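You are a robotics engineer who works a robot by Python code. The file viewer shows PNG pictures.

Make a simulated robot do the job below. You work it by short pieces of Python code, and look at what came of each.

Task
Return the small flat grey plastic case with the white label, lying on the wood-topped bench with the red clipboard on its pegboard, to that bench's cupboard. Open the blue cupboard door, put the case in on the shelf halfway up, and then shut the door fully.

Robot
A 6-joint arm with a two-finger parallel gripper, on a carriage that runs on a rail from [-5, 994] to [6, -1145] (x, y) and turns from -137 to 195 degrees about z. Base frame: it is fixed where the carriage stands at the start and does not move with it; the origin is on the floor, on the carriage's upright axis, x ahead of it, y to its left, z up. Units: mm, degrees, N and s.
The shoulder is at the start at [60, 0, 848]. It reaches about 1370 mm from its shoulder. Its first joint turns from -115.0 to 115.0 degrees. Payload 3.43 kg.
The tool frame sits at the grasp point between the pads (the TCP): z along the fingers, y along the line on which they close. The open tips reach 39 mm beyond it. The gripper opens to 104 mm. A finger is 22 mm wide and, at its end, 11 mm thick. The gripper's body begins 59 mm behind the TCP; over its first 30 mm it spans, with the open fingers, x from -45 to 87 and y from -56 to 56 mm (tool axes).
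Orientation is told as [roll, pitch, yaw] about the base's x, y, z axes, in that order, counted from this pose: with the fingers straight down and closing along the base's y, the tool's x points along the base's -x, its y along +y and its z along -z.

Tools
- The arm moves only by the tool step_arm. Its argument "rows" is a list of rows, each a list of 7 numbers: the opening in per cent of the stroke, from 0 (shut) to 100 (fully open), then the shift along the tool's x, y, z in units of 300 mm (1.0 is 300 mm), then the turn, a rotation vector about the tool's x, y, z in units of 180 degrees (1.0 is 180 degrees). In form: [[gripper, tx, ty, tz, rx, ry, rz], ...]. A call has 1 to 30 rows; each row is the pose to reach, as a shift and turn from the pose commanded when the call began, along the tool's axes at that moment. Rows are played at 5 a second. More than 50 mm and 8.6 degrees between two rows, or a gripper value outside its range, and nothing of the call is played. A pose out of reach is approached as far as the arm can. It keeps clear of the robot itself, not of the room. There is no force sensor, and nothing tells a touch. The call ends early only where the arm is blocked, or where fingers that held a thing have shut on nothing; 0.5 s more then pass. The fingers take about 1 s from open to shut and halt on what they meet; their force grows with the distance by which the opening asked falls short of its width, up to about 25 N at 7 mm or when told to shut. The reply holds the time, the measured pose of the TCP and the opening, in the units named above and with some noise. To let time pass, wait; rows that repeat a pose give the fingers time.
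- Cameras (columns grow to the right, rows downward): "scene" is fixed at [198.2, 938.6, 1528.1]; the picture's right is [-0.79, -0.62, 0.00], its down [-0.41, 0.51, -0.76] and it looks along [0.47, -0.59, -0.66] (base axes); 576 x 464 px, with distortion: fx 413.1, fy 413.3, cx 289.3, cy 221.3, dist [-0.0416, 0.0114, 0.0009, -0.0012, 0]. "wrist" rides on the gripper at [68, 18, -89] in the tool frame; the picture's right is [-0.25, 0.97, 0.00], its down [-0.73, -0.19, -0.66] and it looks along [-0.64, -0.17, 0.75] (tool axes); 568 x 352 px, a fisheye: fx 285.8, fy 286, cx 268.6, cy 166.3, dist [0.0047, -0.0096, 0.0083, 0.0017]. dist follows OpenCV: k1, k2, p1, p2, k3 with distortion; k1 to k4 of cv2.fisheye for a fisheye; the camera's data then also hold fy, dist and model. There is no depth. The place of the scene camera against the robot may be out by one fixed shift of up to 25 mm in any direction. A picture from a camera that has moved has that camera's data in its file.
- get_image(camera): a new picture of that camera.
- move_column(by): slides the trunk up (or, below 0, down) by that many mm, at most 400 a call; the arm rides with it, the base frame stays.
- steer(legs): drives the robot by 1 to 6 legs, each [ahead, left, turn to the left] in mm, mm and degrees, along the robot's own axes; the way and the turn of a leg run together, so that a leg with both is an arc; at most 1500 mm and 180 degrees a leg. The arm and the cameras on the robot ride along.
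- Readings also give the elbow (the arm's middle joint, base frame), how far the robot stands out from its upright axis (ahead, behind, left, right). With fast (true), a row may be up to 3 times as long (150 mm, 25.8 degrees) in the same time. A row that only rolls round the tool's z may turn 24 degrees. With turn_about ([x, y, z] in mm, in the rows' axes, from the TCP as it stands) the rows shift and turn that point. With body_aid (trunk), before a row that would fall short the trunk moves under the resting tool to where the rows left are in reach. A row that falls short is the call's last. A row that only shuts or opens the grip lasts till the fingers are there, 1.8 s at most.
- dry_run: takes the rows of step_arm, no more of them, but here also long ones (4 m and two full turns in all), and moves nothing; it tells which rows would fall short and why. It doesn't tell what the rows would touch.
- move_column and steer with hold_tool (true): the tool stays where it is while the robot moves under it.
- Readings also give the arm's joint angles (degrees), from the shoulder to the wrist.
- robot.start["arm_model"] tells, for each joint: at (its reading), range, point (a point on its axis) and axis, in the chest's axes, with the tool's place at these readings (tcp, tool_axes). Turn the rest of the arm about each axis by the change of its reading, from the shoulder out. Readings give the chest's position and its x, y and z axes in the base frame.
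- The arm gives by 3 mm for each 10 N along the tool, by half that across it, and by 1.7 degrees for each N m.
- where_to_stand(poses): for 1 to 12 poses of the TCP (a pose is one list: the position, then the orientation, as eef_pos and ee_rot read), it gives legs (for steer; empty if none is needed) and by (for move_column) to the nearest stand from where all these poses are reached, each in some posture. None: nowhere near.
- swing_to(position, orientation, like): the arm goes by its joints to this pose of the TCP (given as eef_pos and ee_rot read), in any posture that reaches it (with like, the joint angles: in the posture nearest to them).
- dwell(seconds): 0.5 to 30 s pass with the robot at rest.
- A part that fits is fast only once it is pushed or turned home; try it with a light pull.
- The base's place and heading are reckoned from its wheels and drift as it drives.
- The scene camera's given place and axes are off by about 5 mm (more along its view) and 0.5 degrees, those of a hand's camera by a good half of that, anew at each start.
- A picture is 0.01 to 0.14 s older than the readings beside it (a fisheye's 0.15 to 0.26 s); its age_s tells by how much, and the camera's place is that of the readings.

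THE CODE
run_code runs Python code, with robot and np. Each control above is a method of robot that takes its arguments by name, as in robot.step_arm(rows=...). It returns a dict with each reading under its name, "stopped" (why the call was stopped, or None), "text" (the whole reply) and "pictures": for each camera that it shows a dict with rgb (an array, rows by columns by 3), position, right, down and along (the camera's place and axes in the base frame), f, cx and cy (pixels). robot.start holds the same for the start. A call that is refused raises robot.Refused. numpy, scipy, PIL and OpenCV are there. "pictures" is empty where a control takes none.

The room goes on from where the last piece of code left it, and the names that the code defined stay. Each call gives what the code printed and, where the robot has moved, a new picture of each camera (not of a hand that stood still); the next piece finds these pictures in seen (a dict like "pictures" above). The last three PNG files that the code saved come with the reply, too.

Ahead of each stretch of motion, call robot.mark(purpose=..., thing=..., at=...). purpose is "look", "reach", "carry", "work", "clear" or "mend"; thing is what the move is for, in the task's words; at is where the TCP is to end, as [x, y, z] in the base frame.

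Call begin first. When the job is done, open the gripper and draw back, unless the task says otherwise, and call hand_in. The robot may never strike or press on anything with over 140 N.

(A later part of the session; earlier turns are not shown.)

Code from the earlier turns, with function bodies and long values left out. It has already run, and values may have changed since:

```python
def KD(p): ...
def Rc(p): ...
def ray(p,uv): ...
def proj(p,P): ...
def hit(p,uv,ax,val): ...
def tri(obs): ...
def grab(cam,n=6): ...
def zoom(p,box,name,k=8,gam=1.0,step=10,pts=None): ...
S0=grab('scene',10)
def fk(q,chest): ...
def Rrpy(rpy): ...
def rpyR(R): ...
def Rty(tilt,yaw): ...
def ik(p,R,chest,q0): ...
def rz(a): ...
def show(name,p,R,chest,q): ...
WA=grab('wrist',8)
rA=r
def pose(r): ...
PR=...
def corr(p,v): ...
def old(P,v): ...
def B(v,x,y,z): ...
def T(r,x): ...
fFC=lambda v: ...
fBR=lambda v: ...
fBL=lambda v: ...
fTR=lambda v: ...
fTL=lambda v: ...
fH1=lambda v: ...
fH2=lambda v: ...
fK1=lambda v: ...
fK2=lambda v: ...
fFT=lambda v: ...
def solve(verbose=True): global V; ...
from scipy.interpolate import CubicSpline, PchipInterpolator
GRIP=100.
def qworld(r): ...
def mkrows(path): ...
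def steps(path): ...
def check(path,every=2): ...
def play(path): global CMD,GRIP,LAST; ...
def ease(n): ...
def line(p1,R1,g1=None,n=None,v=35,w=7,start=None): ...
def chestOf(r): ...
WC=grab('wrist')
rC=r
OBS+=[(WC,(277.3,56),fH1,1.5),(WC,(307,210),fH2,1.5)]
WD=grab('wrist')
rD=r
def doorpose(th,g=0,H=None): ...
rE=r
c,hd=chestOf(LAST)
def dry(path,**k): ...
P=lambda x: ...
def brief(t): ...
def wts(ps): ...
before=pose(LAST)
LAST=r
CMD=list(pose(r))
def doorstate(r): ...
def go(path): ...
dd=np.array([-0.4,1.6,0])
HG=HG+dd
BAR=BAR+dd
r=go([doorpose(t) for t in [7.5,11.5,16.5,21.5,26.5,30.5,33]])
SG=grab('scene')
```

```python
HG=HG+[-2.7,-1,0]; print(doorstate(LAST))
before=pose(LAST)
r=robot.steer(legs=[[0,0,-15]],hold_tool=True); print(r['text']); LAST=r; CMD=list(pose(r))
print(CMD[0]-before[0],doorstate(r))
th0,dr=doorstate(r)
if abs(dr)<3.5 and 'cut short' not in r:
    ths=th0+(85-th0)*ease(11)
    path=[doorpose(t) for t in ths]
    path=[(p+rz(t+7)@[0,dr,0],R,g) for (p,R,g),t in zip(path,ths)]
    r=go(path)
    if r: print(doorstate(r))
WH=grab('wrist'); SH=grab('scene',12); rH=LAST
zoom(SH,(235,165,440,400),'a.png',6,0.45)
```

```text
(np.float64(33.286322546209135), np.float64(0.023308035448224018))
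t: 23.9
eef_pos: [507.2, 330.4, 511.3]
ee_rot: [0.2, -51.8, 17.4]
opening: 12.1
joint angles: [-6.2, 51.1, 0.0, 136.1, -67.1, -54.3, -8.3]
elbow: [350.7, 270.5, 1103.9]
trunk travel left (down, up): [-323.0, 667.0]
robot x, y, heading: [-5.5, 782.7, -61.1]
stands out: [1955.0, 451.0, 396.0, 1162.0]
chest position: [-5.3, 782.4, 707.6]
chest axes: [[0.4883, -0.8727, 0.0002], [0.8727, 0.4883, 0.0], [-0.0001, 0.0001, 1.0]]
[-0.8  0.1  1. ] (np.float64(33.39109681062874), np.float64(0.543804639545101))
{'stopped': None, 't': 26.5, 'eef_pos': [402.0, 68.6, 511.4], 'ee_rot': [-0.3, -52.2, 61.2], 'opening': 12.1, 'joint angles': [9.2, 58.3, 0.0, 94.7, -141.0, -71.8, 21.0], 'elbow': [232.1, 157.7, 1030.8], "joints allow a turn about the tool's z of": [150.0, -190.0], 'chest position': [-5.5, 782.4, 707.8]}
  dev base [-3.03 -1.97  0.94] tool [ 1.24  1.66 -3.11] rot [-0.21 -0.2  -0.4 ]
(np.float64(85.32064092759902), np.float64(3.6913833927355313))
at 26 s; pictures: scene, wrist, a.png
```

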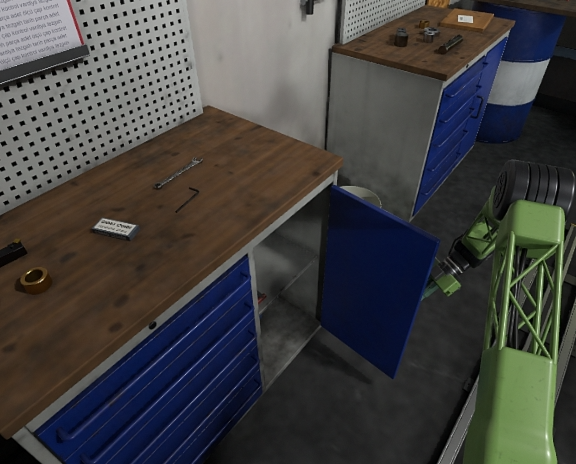

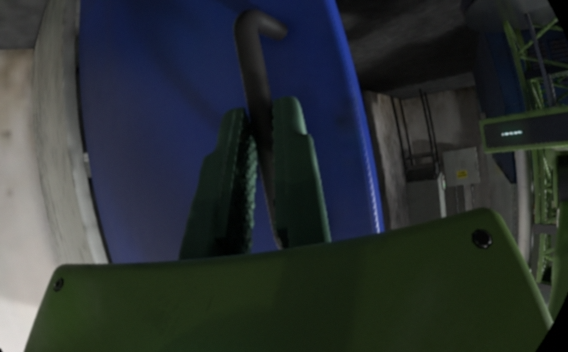

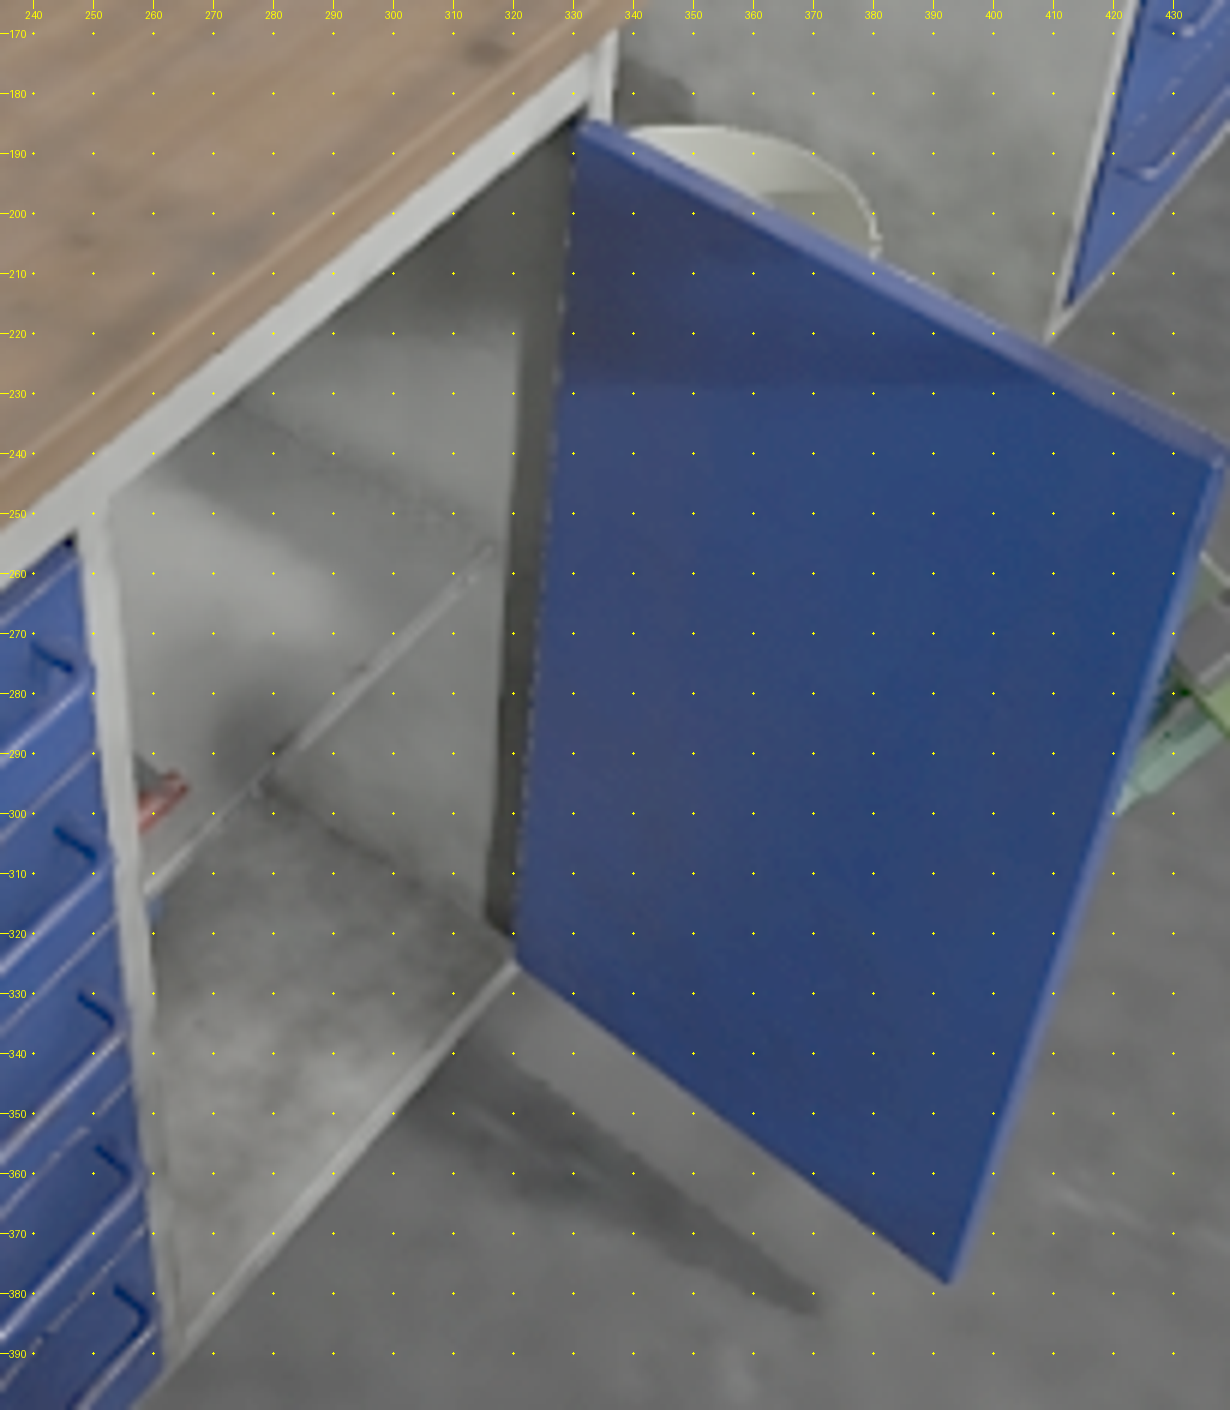

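```python
SC_=corr(SH,V)
print('door corners inner top',hit(SC_,(437,242),2,795.8),'outer',hit(SC_,(439.5,238.5),2,795.8),'bottom',hit(SC_,(392.5,378.5),2,107),hit(SC_,(330.5,186),2,795.8))
print('floor/post',hit(SC_,(315.3,317.5),2,103),hit(SC_,(280,296),2,103),hit(SC_,(300,308.5),2,103))
for Y in(75,85,92): print(Y,hit(SC_,(272,230.5),1,Y),hit(SC_,(300,245.5),1,Y),hit(SC_,(316,254.5),1,Y))
for Z in(440,455,470): print(Z,hit(SC_,(259,311.5),2,Z),hit(SC_,(314,256.5),2,Z),'red',hit(SC_,(265.5,296.5),2,Z),hit(SC_,(257,291),2,Z+8))
for Z in (865,875,885):
    cc=np.array([hit(SC_,uv,2,Z+14) for uv in [(101.2,217),(138.3,224.7),(128.3,236.3),(91,228)]]);print(Z,cc.mean(0),np.linalg.norm(cc-np.roll(cc,1,0),axis=1),np.degrees(np.arctan2(*(cc[0]+cc[3]-cc[1]-cc[2])[[1,0]])))
zoom(SH,(245,210,335,330),'a.png',11,0.5,5)
zoom(SG,(245,210,335,330),'b.png',11,0.35,5)
zoom(WH,(400,0,568,300),'c.png',4,0.6,50)
```

```text
door corners inner top [382.28 140.63 795.8 ] outer [382.47 124.6  795.8 ] bottom [384.06 139.33 107.  ] [725.98 109.8  795.8 ]
floor/post [762.44  93.13 103.  ] [947.33  96.61 103.  ] [839.44  95.88 103.  ]
75 [995.86  75.   442.11] [860.26  75.   443.48] [787.47  75.   442.06]
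85 [986.85  85.   454.37] [852.8   85.   455.73] [780.84  85.   454.32]
92 [980.54  92.   462.96] [847.58  92.   464.3 ] [776.2   92.   462.91]
440 [783.71 389.32 440.  ] [788.4   85.92 440.  ] red [806.82 331.23 440.  ] [839.36 335.9  448.  ]
455 [775.67 397.14 455.  ] [780.3   97.98 455.  ] red [798.46 339.86 455.  ] [830.48 344.53 463.  ]
470 [767.63 404.96 470.  ] [772.19 110.03 470.  ] red [790.1  348.49 470.  ] [821.6  353.16 478.  ]
865 [973.24 646.86 879.  ] [ 40.63 101.89  41.25 100.55] 22.027735591725143
875 [961.2  651.62 889.  ] [ 39.99 100.28  40.6   98.97] 22.027735591725033
885 [949.16 656.38 899.  ] [39.35 98.68 39.96 97.39] 22.027735591725083
at 26 s; pictures: a.png, b.png, c.png
```

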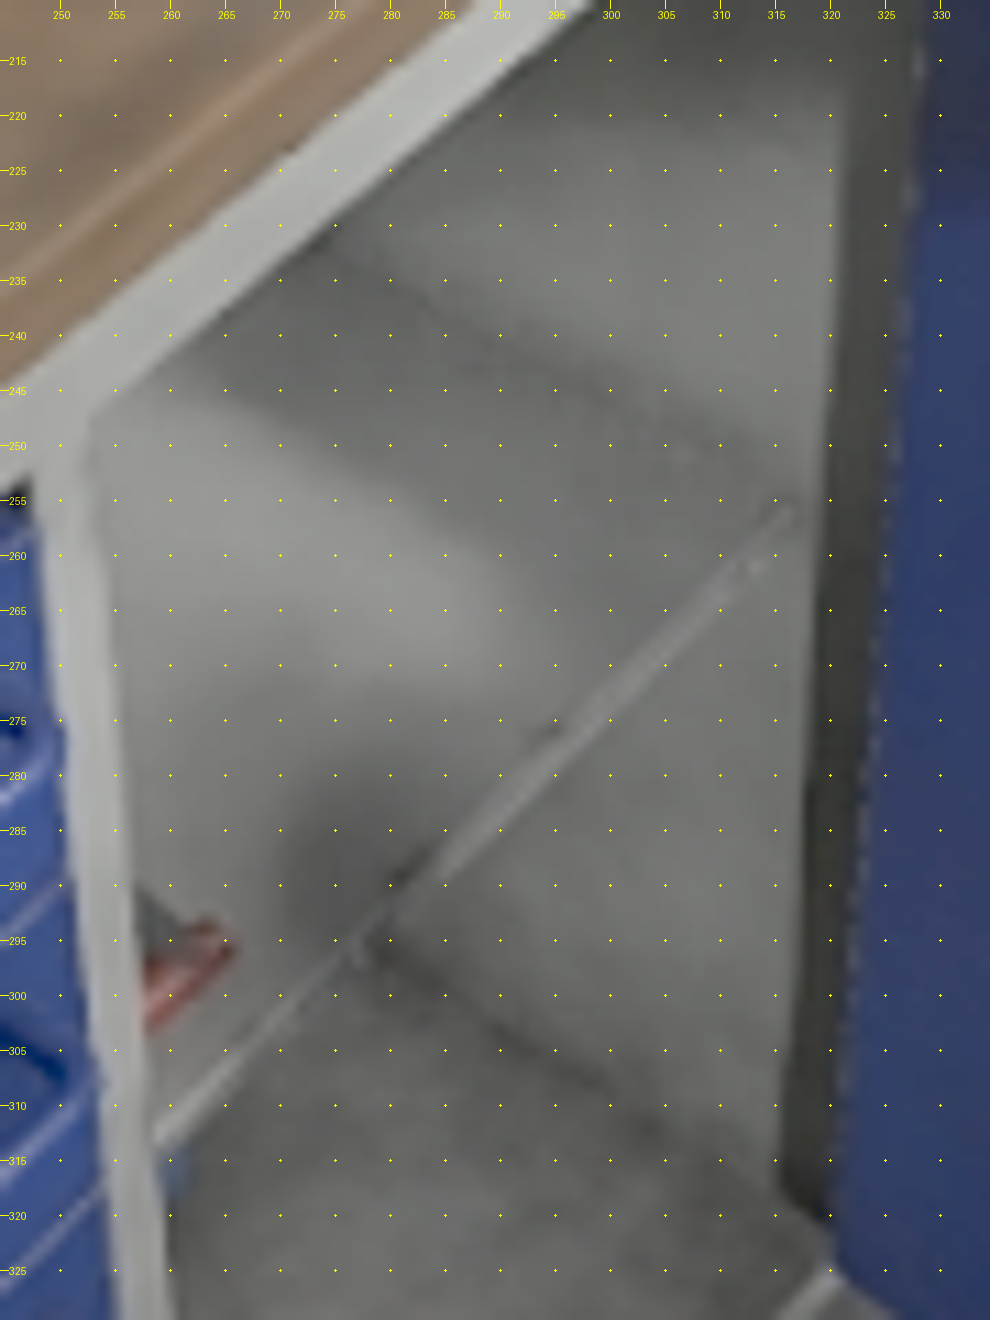

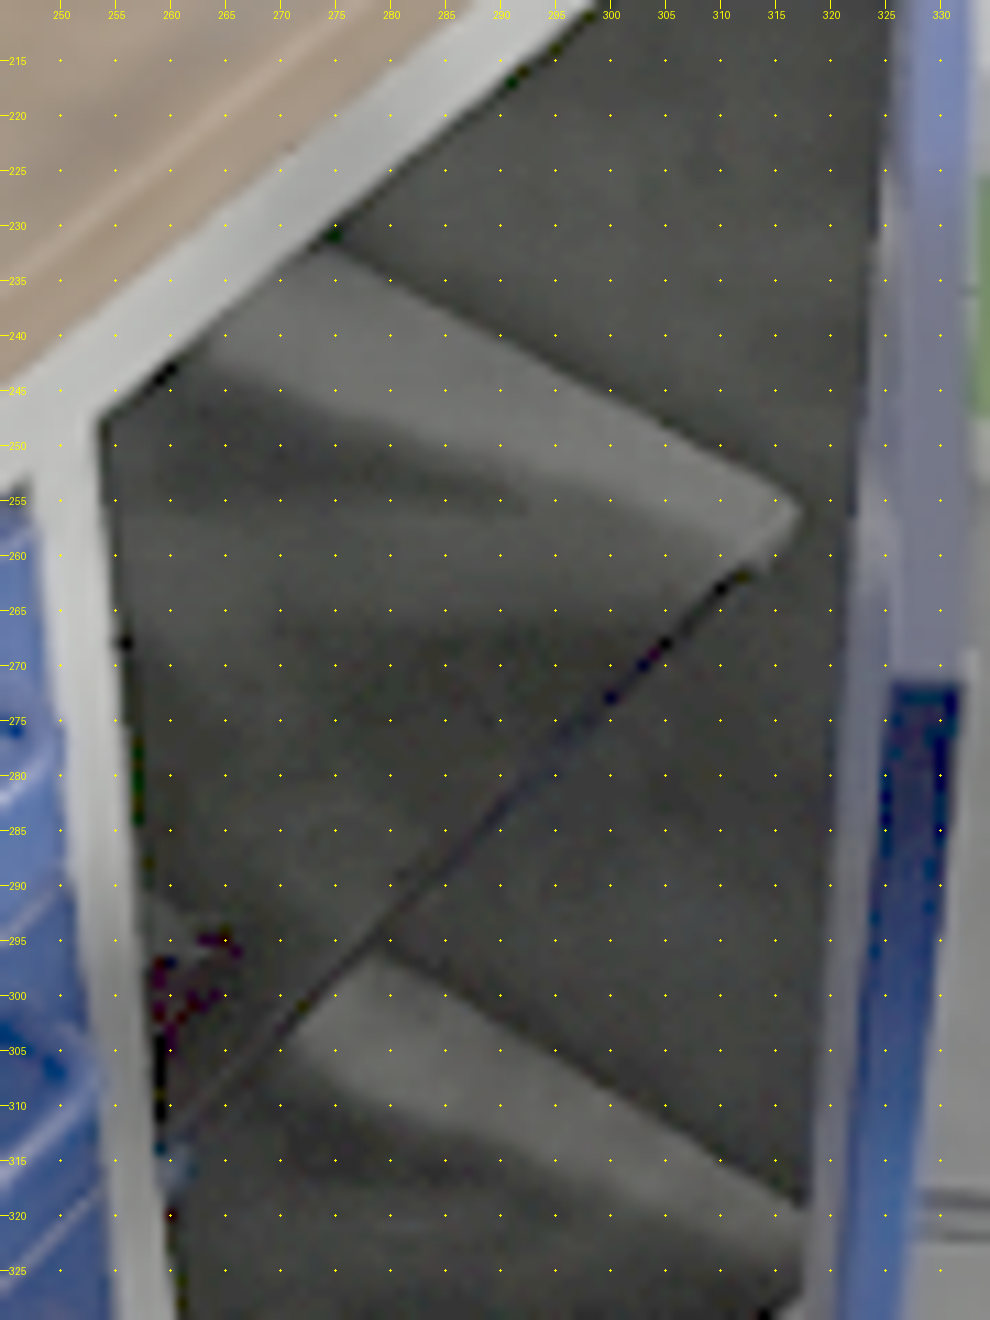

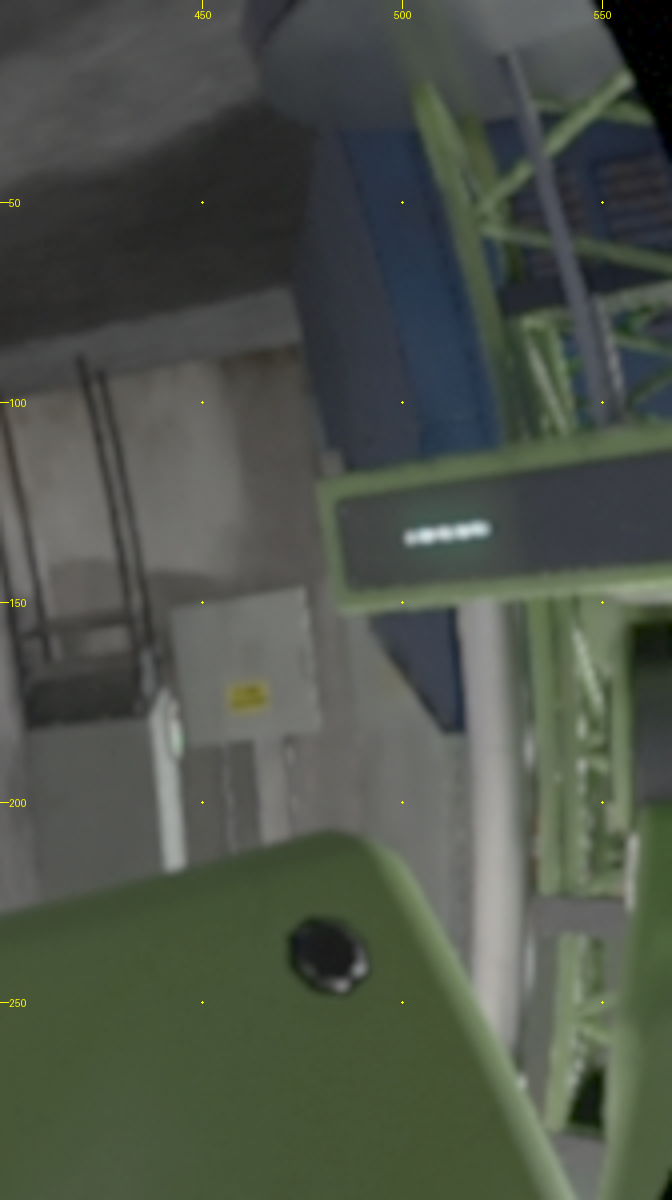

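```python
DOORA=85.3
def sdbox(P,lo,hi):
    lo=np.array(lo,float);hi=np.array(hi,float); d=np.maximum(lo-P,P-hi); return np.linalg.norm(np.maximum(d,0),axis=1)+np.minimum(d.max(1),0)
BOX=dict(top=([716,63,848],[1275,1035,879]),rail=([726,70,797],[1275,1030,850]),right=([727,70,70],[1275,95,850]),left=([723,441,70],[1275,1030,850]),dh=([692,490,100],[725,1000,790]),shelf=([770,95,450],[1275,441,466]))
def bodypts(p,R,g,q,c):
    _,_,J=fk(q,c); w=g*.52
    out={'fore':(np.linspace(J[4],J[5],12),60),'elbow':(np.linspace(J[3],J[4],5),np.linspace(100,70,5)),'wrist':(np.linspace(J[5],p-100*R[:,2],5),48)}
    out['body']=(np.array([p+R@[x,y,z] for x in(-45,25) for y in(-56,0,56) for z in(-59,-115)]),0)
    out['cam']=(np.array([p+R@[78,20,-99]]),22)
    out['tips']=(np.array([p+R@[x,s*(w+t),z] for x in(-11,11) for s in(-1,1) for z,t in((39,11),(39,0),(15,17),(-45,20))]),0)
    return out
def clear(path,door=None,skip=()):
    c,hd=chestOf(LAST); q=qworld(LAST); best={}; q1=[]
    for i,(p,R,g) in enumerate(path):
        q,_=ik(p,R,c,q); q1.append(q[0]+hd)
        da=DOORA if door is None else door[i]
        for n,(Pn,rad) in bodypts(p,R,g,q,c).items():
            ds={k:(sdbox(Pn,*b)-rad).min() for k,b in BOX.items()}
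            ds['door']=(sdbox((Pn-[727,95,0])@rz(da+.6),[0,0,105],[17,347,797])-rad).min()
            for k,d in ds.items():
                if d<best.get((n,k),(60,))[0]: best[(n,k)]=(round(d),i)
    print('q1',np.round(q1,1)); print('near',best)
def spline(keys,v=40,w=7.5):
    # keys: x,y,z,tilt,yaw,grip ; first is the present pose
    K=np.array(keys,float); d=np.diff(K,axis=0)
    u=np.r_[0,np.cumsum(np.maximum(np.linalg.norm(d[:,:3],axis=1)/v,np.hypot(d[:,3],d[:,4])/w))]
    f=PchipInterpolator(u,K); uu=np.linspace(0,u[-1],600); X=f(uu); d=np.diff(X,axis=0)
    s=np.r_[0,np.cumsum(np.maximum(np.linalg.norm(d[:,:3],axis=1)/v,np.hypot(d[:,3],d[:,4])/w))]
    n=int(np.ceil(s[-1]+1.4)); X=f(np.interp(ease(n)*s[-1],s,uu))
    return [(x[:3],Rty(x[3],x[4]),float(np.clip(x[5],0,100))) for x in X]
def here():
    a=rpyR(CMD[1]); return list(CMD[0])+[-a[1],a[2],GRIP]
AXIS=np.array([-5.3,782.4,0])
CASE=np.array([961,652,876.]); PREC=CASE-150*rz(22)[:,0]+[0,0,100]
P5=AXIS+rz(-39)@(PREC-AXIS); print(PREC,P5)
h=here(); h[5]=33
path=[(CMD[0],CMD[1],33)]+spline([h,[389,42,520,52,61,36],[402,18,620,50,57,55],[462,10,810,45,25,68],[505,55,935,48,-3,68],list(P5)+[50,-17,68]],v=42)
check(path,2); clear(path)
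```

```text
[821.92 595.81 976.  ] [520.15 116.8  976.  ]
rows 17 max step (np.float64(40.08165895001266), np.float64(7.158415774171365))
  [405  71 510] [  70   58   95 -141  -71   21] marg 23 err 0.0 elb [ 236  157 1032] fa [273  56 922] wr [322 -77 643]
  [390  33 535] [  71   58   90 -143  -76   24] marg 21 err 0.0 elb [ 218  152 1035] fa [255  42 934] wr [ 308 -114  668]
  [401  19 613] [  71   53   89 -142  -78   29] marg 22 err 0.0 elb [ 210  181 1086] fa [251  61 998] wr [ 312 -120  750]
  [420  13 690] [  71   47   90 -138  -76   38] marg 26 err 0.0 elb [ 201  221 1141] fa [ 245   94 1064] wr [ 315 -106  834]
  [445  11 763] [  70   41   92 -132  -70   49] marg 32 err 0.0 elb [ 193  268 1194] fa [ 241  138 1127] wr [319 -77 913]
  [470  12 833] [  69   36   93 -127  -63   61] marg 37 err 0.0 elb [ 186  318 1239] fa [ 238  185 1182] wr [327 -41 985]
  [492  34 900] [  66   30   97 -121  -54   71] marg 43 err 0.0 elb [ 178  380 1284] fa [ 236  247 1233] wr [ 337   17 1047]
  [511  72 952] [  63   23  103 -115  -42   79] marg 41 err 0.0 elb [ 168  451 1324] fa [ 235  321 1276] wr [ 352   95 1093]
  [520 117 976] [  59   18  108 -110  -33   83] marg 36 err 0.0 elb [ 158  507 1348] fa [ 233  381 1299] wr [ 363  165 1114]
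every row is in reach
q1 [ 8.9  9.8 10.6 10.6 10.5 10.3 10.   9.6  9.1  8.5  7.7  6.7  5.5  3.9
  1.9 -0.4 -1.8]
near {('body', 'door'): (51, 0), ('tips', 'door'): (1, 0)}
at 26 s; pictures: scene, wrist
```

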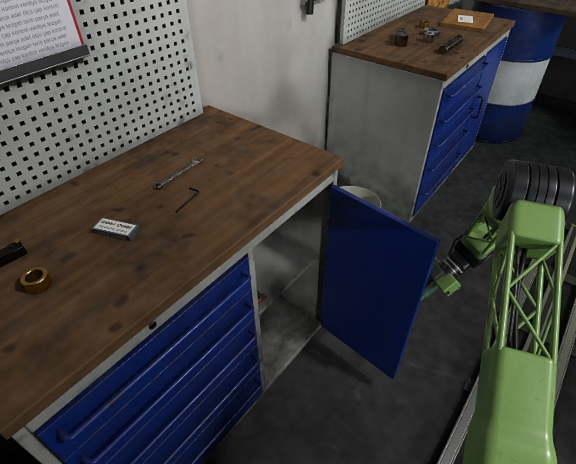

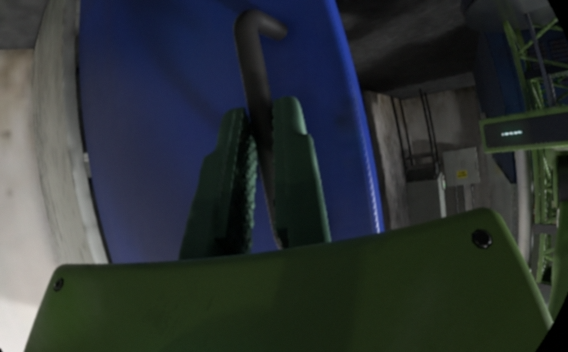

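```python
h=here(); h[5]=29
path=[(CMD[0],CMD[1],29)]+spline([h,[389,42,520,52,61,34],[402,18,620,50,57,55],[462,10,810,45,25,64],[505,55,935,48,-3,64],list(P5)+[50,-17,64]],v=42)
robot.mark(purpose="clear",thing="blue cupboard door",at=P5.tolist())
r=go(path)
if r and r['stopped'] is None and np.linalg.norm(pose(r)[0]-P5)<12:
    robot.mark(purpose="reach",thing="small flat grey plastic case with the white label",at=[941,644,912])
    r=robot.steer(legs=[[0,0,39]]); print(r['text']); LAST=r; CMD=list(pose(r))
    WI=grab('wrist',10); SI=grab('scene'); rI=r
    zoom(WI,(150,0,400,170),'a.png',7,0.8,10,proj(corr(WI,V),[CASE+[0,0,14]]))
```

```text
{'stopped': None, 't': 30.6, 'eef_pos': [516.9, 117.6, 973.9], 'ee_rot': [0.2, -50.2, -17.3], 'opening': 67.3, 'joint angles': [-1.4, 18.2, 0.0, 108.5, -108.6, -33.1, 81.8], 'elbow': [157.1, 506.5, 1346.3], "joints allow a turn about the tool's z of": [90.0, -250.0], 'chest position': [-5.3, 782.2, 707.6]}
  dev base [-3.25  0.8  -2.1 ] tool [ 3.75 -0.19 -1.21] rot [ 0.03 -0.2   0.19]
t: 32.9
eef_pos: [820.3, 601.9, 974.0]
ee_rot: [0.1, -50.3, 22.4]
opening: 67.3
joint angles: [-1.4, 18.2, 0.0, 108.4, -108.8, -33.2, 81.9]
elbow: [296.7, 673.4, 1349.2]
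trunk travel left (down, up): [-323.0, 667.0]
robot x, y, heading: [-6.6, 784.2, -21.3]
stands out: [919.0, 287.0, 460.0, 2057.0]
chest position: [-5.3, 782.3, 707.6]
chest axes: [[0.9321, -0.3623, 0.0], [0.3623, 0.9321, 0.0], [0.0, 0.0, 1.0]]
at 33 s; pictures: scene, wrist, a.png
```

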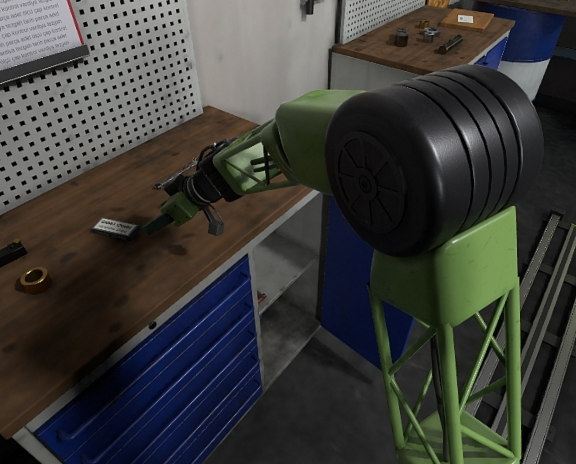

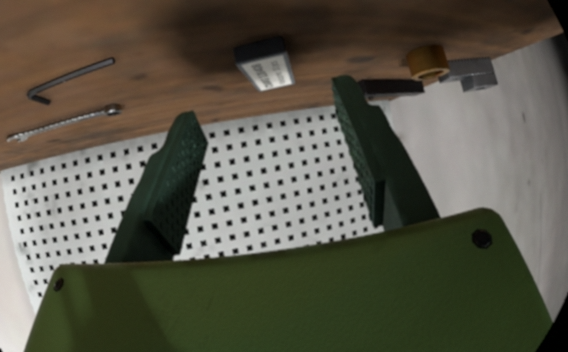

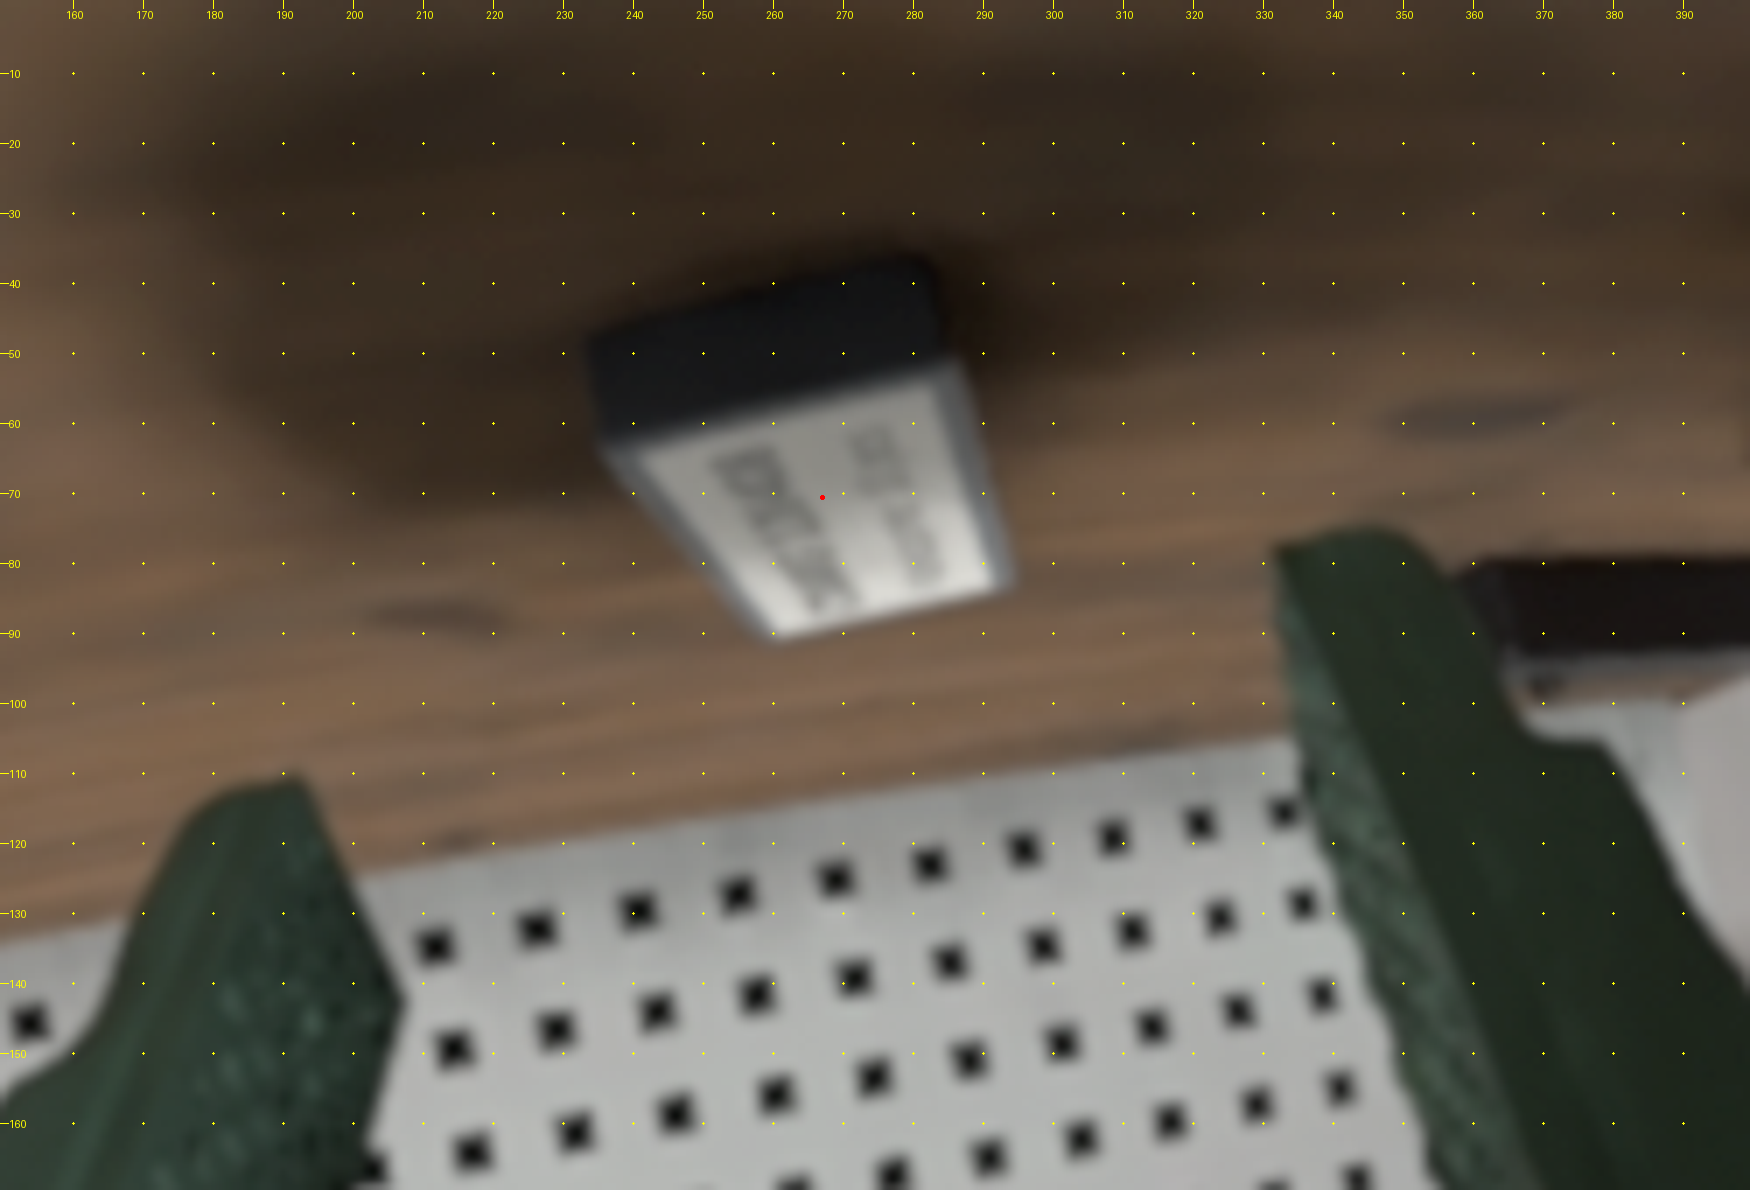

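```python
PR.update(cx=(961,30),cy=(652,30),ca=(22,5),cl=(100,10),cw=(40,5),ch=(14,4),ll=(90,10),lw=(34,5))
def CP(v,a,b,z,lab=False):
    l,w=(v['ll'],v['lw']) if lab else (v['cl'],v['cw'])
    return np.array([v['cx'],v['cy'],v['top']])+rz(v['ca'])@np.array([a*l/2,b*w/2,z*v['ch']])
def cf(a,b,z,lab=False): return lambda v:CP(v,a,b,z,lab)
OBS+=[(S0,(101.2,217),cf(1,-1,1),.6),(S0,(138.3,224.7),cf(-1,-1,1),.6),(S0,(128.3,236.3),cf(-1,1,1),.6),(S0,(91,228),cf(1,1,1),.6),(S0,(130,240.3),cf(-1,1,0),.7),
(S0,(101.7,217.7),cf(1,-1,1,1),.6),(S0,(135.8,224.6),cf(-1,-1,1,1),.6),(S0,(127.2,234.8),cf(-1,1,1,1),.6),(S0,(93.3,227.3),cf(1,1,1,1),.6),
(WI,(235.3,64.3),cf(-1,-1,1),.7),(WI,(286.3,50.5),cf(-1,1,1),.7),(WI,(294.8,83.3),cf(1,1,1),.7),(WI,(258,92),cf(1,-1,1),.7),(WI,(233,47.5),cf(-1,-1,0),.8),(WI,(282.5,34.8),cf(-1,1,0),1),
(WI,(240.5,64.8),cf(-1,-1,1,1),.7),(WI,(282,53.6),cf(-1,1,1,1),.7),(WI,(292,83.2),cf(1,1,1,1),.7),(WI,(260.3,90.7),cf(1,-1,1,1),.7),
(WI,(192.3,109.8),lambda v:T(rI,[v['pw'],-33.65,39]),1.5),(WI,(331,77.3),lambda v:T(rI,[v['pw'],33.65,39]),1.5),(WI,(207.5,142),lambda v:T(rI,[-v['pw'],-33.65,39]),1.5)]
solve()
pts=[T(rI,[x,s*y,39]) for x in(-11,11) for s in(-1,1) for y in(33.65,44.6)]
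zoom(SI,(125,170,235,245),'a.png',12,0.5,5,proj(corr(SI,V),pts+[T(rI,[68,18,-89])]))
print(tri([(corr(S0,V),(175.8,211.8)),(corr(WI,V),(113,61))]),tri([(corr(S0,V),(157.3,186)),(corr(WI,V),(112,109.5))]))
```

```text
sx=9.8±4.1, sy=11.9±4.1, sz=-9.5±3.4, sa=-0.3±0.2, sb=-0.3±0.2, sc=0.2±0.1, wx=1.7±0.4, wy=-1.1±0.6, wz=1.8±0.9, wa=0.1±0.1, wb=-0.1±0.1, wc=-0.2±0.1, ox=-0.1±1.5, oy=6.9±3.7, oa=-0.4±0.2, X0=727.7±1.8, Y0=94.1±1.9, psi=0.4±0.2, dw=346.4±1.8, zb=104.7±3.3, zt=796.8±2.3, hy=312.6±1.7, h1=438.0±1.3, h2=555.9±1.2, hs=37.1±1.4, fy=-23.3±1.0, fz=70.4±3.9, fx=0.9±1.3, top=880.8±1.5, ox2=-11.1±2.6, oy2=-24.8±4.6, th=27.0±2.0, dep=542.4±7.3, pw=10.2±0.4, len=937.0±4.4, cx=958.0±3.3, cy=653.4±1.1, ca=21.8±0.3, cl=98.9±1.6, cw=40.5±0.7, ch=14.2±0.7, ll=90.7±1.5, lw=34.3±0.8
[ 0.6  0.8 -0.2  0.2 -0.2 -0.4  0.9  0.8 -0.1  0.1 -1.3  0.1 -1.1 -0.6
 -0.1  0.5  0.6 -0.6  0.9 -0.6 -0.6 -0.3  1.1 -0.9  0.7  0.1  0.3 -0.2
 -0.5 -0.3 -0.2  0.9 -1.3  0.   0.2  0.8  0.6 -0.8 -0.5  0.3 -0.2  0.5
 -0.1 -0.2  0.   1.5  0.2  0.7  0.1  1.1 -0.7  1.9 -0.3 -0.2 -0.8  0.2
  0.2  0.4 -0.3  0.2 -0.4 -0.2  0.7 -0.8  0.5 -0.5 -0.3 -0.4 -0.2 -0.3
 -0.5 -0.3 -0.2  0.6  0.8  0.2  0.   0.6  0.3  0.  -0.4 -0.1 -0.3 -0.8
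 -0.1  1.1 -0.2  0.5  1.  -0.5 -1.   0.2 -0.1  0.3 -0.4 -0.7  1.1  0.6
 -0.6  0.1  0.7 -0.8  1.5 -1.7 -2.6 -1.   0.9 -2.2 -0.  -0.3 -1.  -0.2
  2.   0.6  0.1 -1.1  1.  -0.5  0.6 -0.3  0.3 -1.1 -0.3 -0. ]
(array([895.42, 527.62, 886.45]), [0.1, 0.1]) (array([1019.07,  487.36,  883.54]), [0.6, 0.6])
at 33 s; pictures: a.png
```

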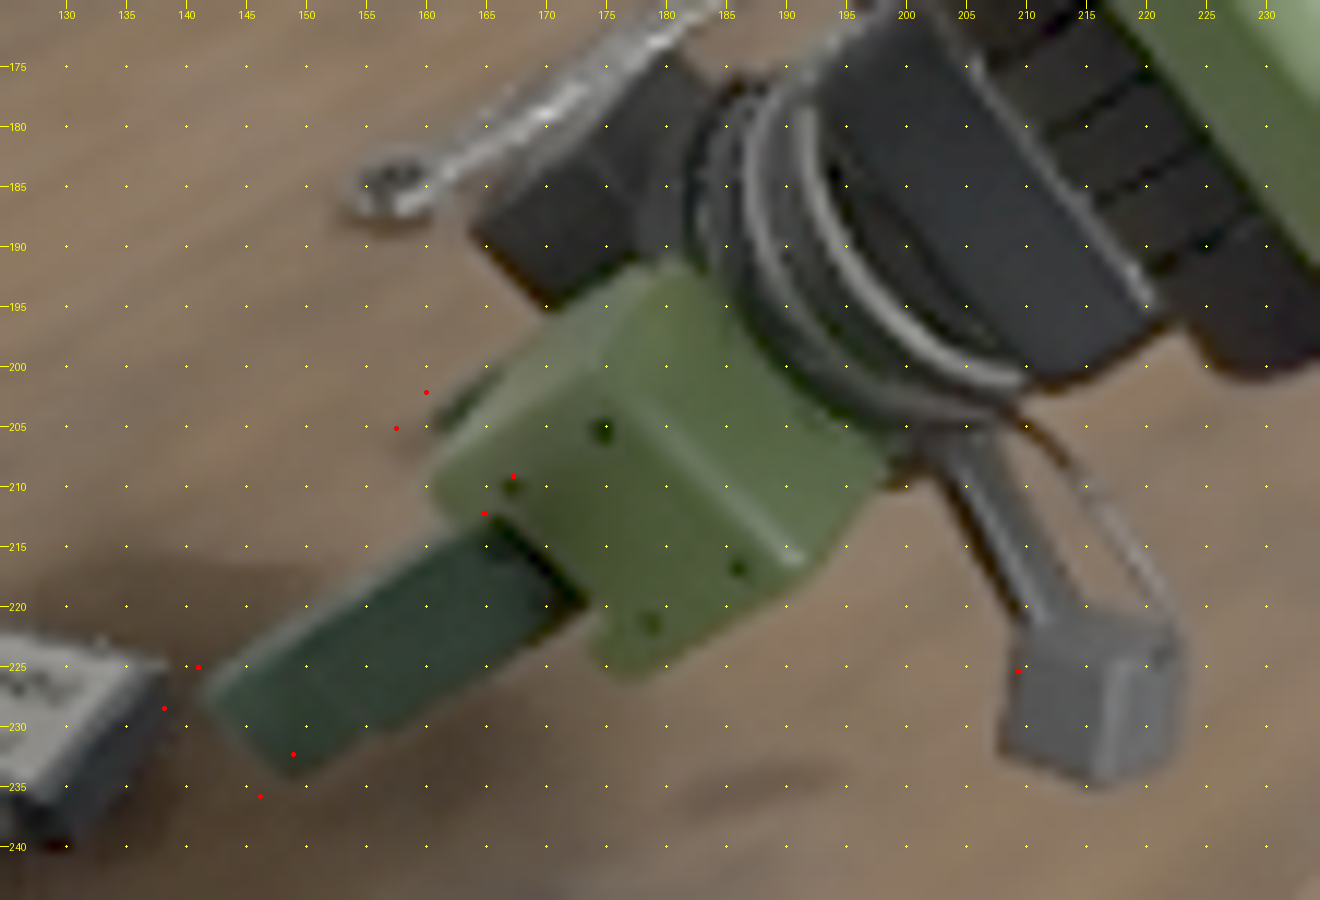

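```python
RCs=Rty(50,V['ca']); ua=rz(V['ca'])[:,0]
GC=np.array([V['cx'],V['cy'],V['top']+36])-22*ua
robot.mark(purpose="reach",thing="small flat grey plastic case with the white label",at=GC.tolist())
path=line(GC-18*ua+[0,0,20],RCs,62,n=5); clear(path)
r=go(path)
WJ=grab('wrist',10); SJ=grab('scene',10); rJ=r
cs=[CP(V,a,b,1) for a in(-1,1) for b in(-1,1)]+[CP(V,a,b,1,1) for a in(-1,1) for b in(-1,1)]
w=r['opening']/2; pts=[T(rJ,[x,s*y,39]) for x in(-11,11) for s in(-1,1) for y in(w,w+11)]
zoom(WJ,(160,0,380,160),'a.png',7,0.7,10,proj(corr(WJ,V),cs+pts))
zoom(SJ,(80,175,200,250),'b.png',12,0.5,5,proj(corr(SJ,V),pts))
```

```text
q1 [-2.2 -3.7 -5.1 -6.4 -6.9]
near {('tips', 'top'): (24, 4), ('cam', 'top'): (40, 4), ('tips', 'rail'): (53, 4), ('tips', 'left'): (53, 4)}
{'stopped': None, 't': 34.4, 'eef_pos': [922.1, 639.8, 936.4], 'ee_rot': [0.2, -50.1, 22.0], 'opening': 64.0, 'joint angles': [-6.8, 25.9, 0.0, 100.3, -108.6, -28.9, 85.6], 'elbow': [384.7, 677.4, 1307.0], "joints allow a turn about the tool's z of": [80.0, -260.0], 'chest position': [-5.3, 782.3, 707.6]}
  dev base [ 1.26  1.32 -0.4 ] tool [-0.76  0.76  1.52] rot [-0.32 -0.1  -0.1 ]
at 34 s; pictures: scene, wrist, a.png, b.png
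```

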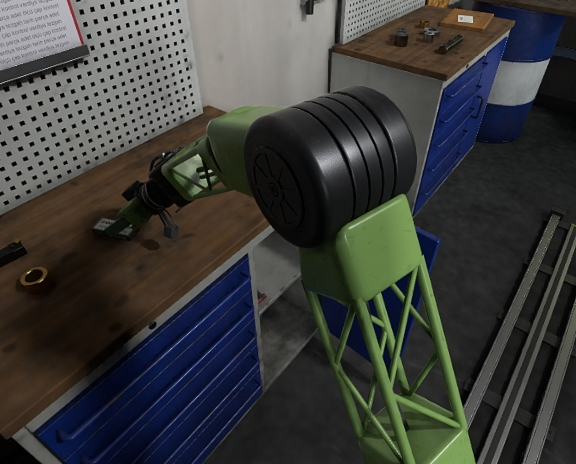

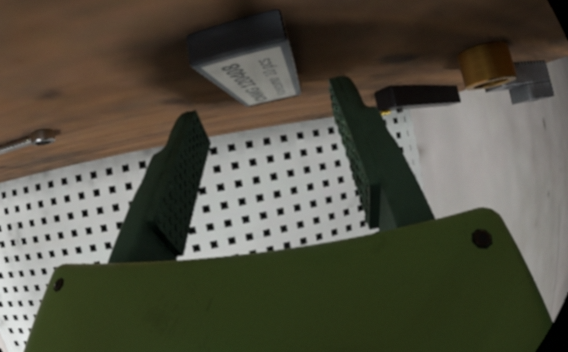

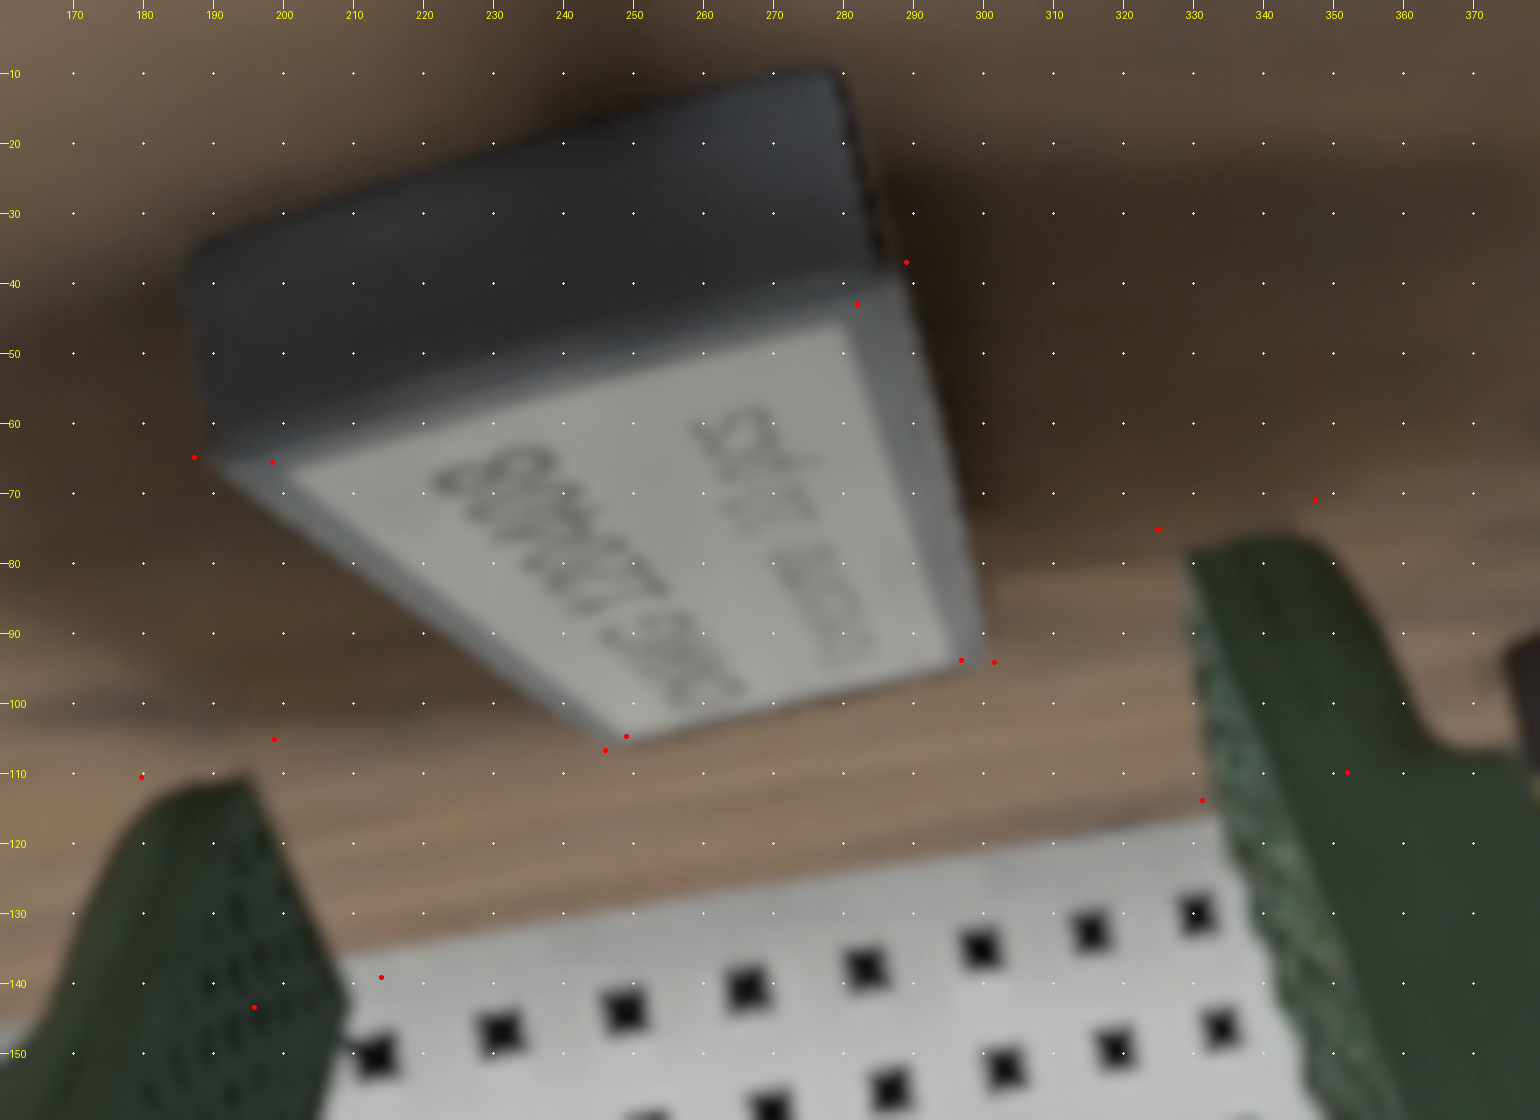

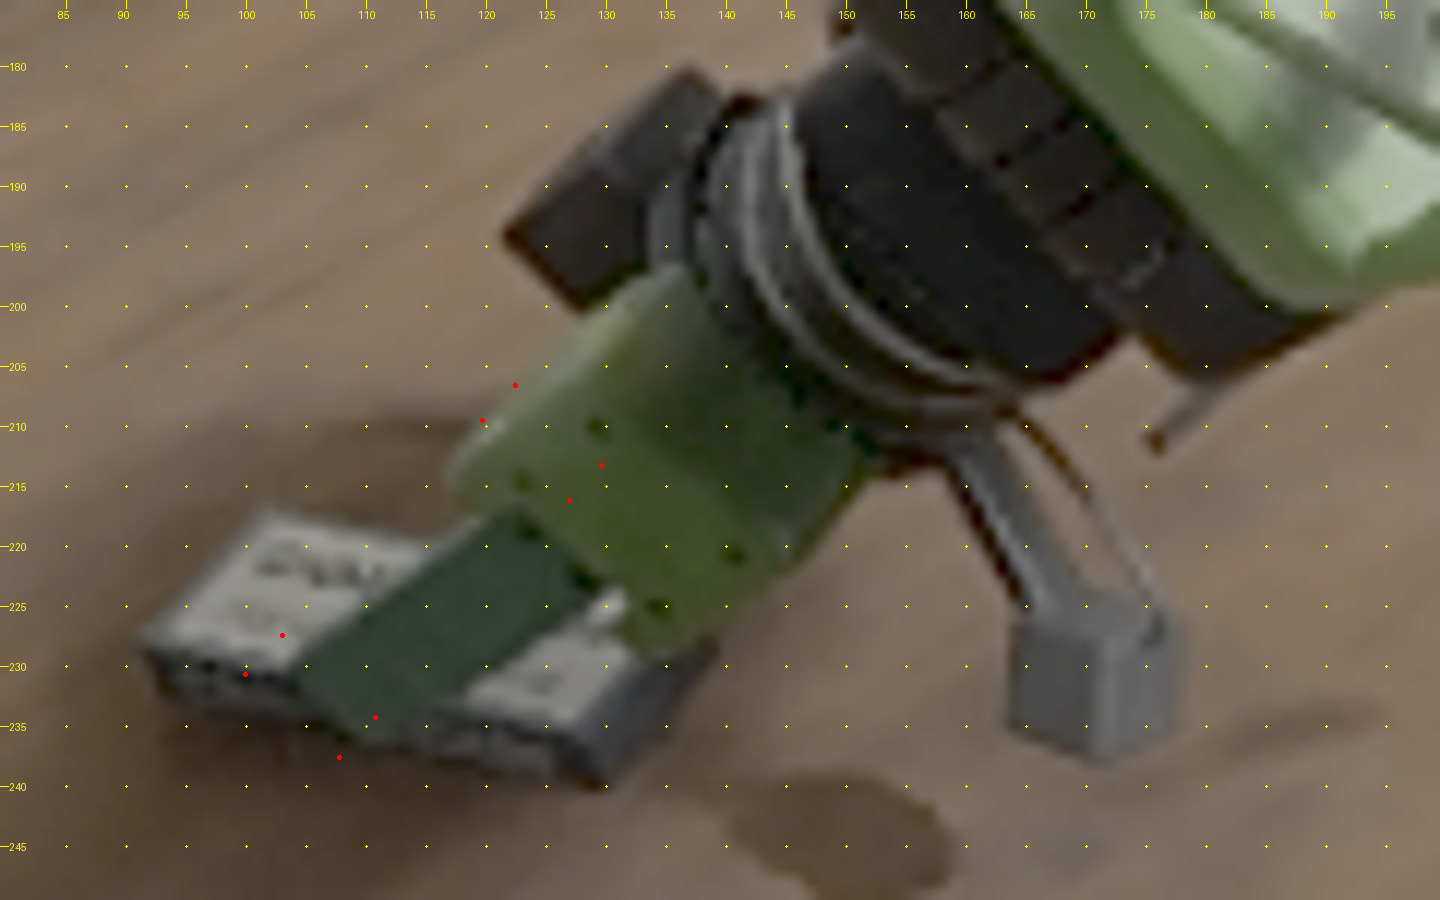

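```python
def toolhit(W,r,uv,ax,val):
    o,d=ray(corr(W,V),uv); p,R=pose(r); o=R.T@(o-p); d=R.T@d; return o+d*(val-o[ax])/d[ax]
OBS=OBS[:-3]
PR.update(tz=(35,5),tw=(0,1))
OBS+=[(WJ,(200.3,66.8),cf(-1,-1,1,1),1),(WJ,(280,45.5),cf(-1,1,1,1),1),(WJ,(296,94.5),cf(1,1,1,1),.8),(WJ,(249.5,105.3),cf(1,-1,1,1),.8),
(WJ,(188.5,65.3),cf(-1,-1,1),1.3),(WJ,(288,38.5),cf(-1,1,1),1.3),(WJ,(185.5,34.5),cf(-1,-1,0),1.3),(WJ,(280.5,7.5),cf(-1,1,0),1.3),
(WJ,(195,109.8),lambda v:T(rJ,[v['pw'],-32-v['tw'],v['tz']]),1.5),(WJ,(328.7,78.3),lambda v:T(rJ,[v['pw'],32+v['tw'],v['tz']]),1.5),(WJ,(210,142),lambda v:T(rJ,[-v['pw'],-32-v['tw'],v['tz']]),1.5),
(SI,(145,230.8),lambda v:T(rI,[0,43,v['tz']]),.6),(SJ,(106.8,233.3),lambda v:T(rJ,[0,41.4,v['tz']]),.8)]
solve()
for W,rr,uvs in[(WA,rA,[(165,112),(364.3,65.3)]),(WI,rI,[(192.3,109.8),(331,77.3)]),(WJ,rJ,[(195,109.8),(328.7,78.3)]),(WC,rC,[(210,108.7),(310.5,85)]),(WD,rD,[(243.7,106.7),(272.3,99.5)])]:
    p,R=pose(rr); print(rr['opening'],[toolhit(W,rr,uv,0,V['pw']) for uv in uvs], R.T@(W['position']-p))
```

```text
sx=7.7±3.7, sy=15.3±2.9, sz=-7.4±2.4, sa=-0.2±0.1, sb=-0.3±0.2, sc=0.2±0.1, wx=1.9±0.4, wy=-0.1±0.5, wz=0.7±0.9, wa=0.1±0.1, wb=-0.1±0.1, wc=-0.2±0.1, ox=0.3±1.4, oy=5.0±3.5, oa=-0.3±0.2, X0=728.8±1.5, Y0=92.8±1.7, psi=0.5±0.2, dw=347.5±1.6, zb=105.4±3.0, zt=797.5±2.3, hy=313.6±1.5, h1=438.4±1.2, h2=557.2±1.2, hs=37.1±1.4, fy=-23.4±0.9, fz=71.2±3.6, fx=0.9±1.3, top=880.6±0.9, ox2=-10.2±2.0, oy2=-27.6±3.6, th=27.3±2.0, dep=547.3±5.2, pw=10.4±0.3, len=940.9±2.6, cx=960.9±1.5, cy=653.9±0.5, ca=21.8±0.2, cl=100.1±1.3, cw=40.9±0.5, ch=14.7±0.5, ll=91.7±1.2, lw=34.2±0.5, tz=33.7±1.1, tw=1.0±0.5
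[ 0.6  0.6  0.1  0.1 -0.2 -0.4  0.9  0.7 -0.1  0.1 -1.1 -0.  -1.1 -0.6
 -0.1  0.4  0.7 -0.7  1.2 -0.6 -0.3 -0.5  1.3 -1.1  0.8  0.   0.2 -0.1
 -0.4 -0.4 -0.1  0.8 -1.3 -0.4  0.1  0.9  0.6 -0.9 -0.4  0.2 -0.3  0.8
 -0.1 -0.1 -0.6  0.2 -0.4 -0.2  0.4 -0.3 -0.2  0.8 -0.2 -0.  -0.8  0.5
  0.3  0.4 -0.4  0.3 -0.3 -0.3  0.6 -1.   0.4 -0.6 -0.1 -0.5 -0.1 -0.4
 -0.7 -0.4 -0.   0.7  0.6  0.2  0.1  0.6  0.5 -0.1 -0.4 -0.2 -0.2 -0.4
 -0.4  1.7 -0.5  0.6  1.  -0.4 -1.   0.3 -0.4  0.4  0.1 -0.3  0.5  1.3
 -1.2  0.3  0.9 -0.7 -0.1 -0.4  1.  -0.8  0.1 -0.6 -0.1 -0.9  0.2  0.4
  0.3  0.1 -0.6  0.2 -0.1 -0.3  0.4  0.1 -0.1  0.3  0.4  0.3 -0.1  0.6
 -0.3 -0.1 -0.1 -0.3 -1.  -0.2  1.8  0.5 -0.  -1.1  0.9 -0.3  0.6 -0.4
  0.5 -1.  -0.4 -0.2]
103.9 [array([ 10.42, -52.25,  38.64]), array([10.42, 52.56, 39.19])] [ 67.78  18.05 -89.5 ]
67.3 [array([ 10.42, -33.9 ,  34.17]), array([10.42, 34.99, 34.14])] [ 67.62  18.6  -88.3 ]
64.0 [array([ 10.42, -33.42,  33.99]), array([10.42, 33.16, 34.16])] [ 68.51  17.93 -88.58]
46.8 [array([ 10.42, -25.65,  31.42]), array([10.42, 23.32, 31.53])] [ 68.93  17.12 -88.57]
12.1 [array([10.42, -8.65, 26.15]), array([10.42,  4.74, 26.67])] [ 69.48  17.2  -88.36]
at 34 s; pictures: none, as the robot has not moved
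```

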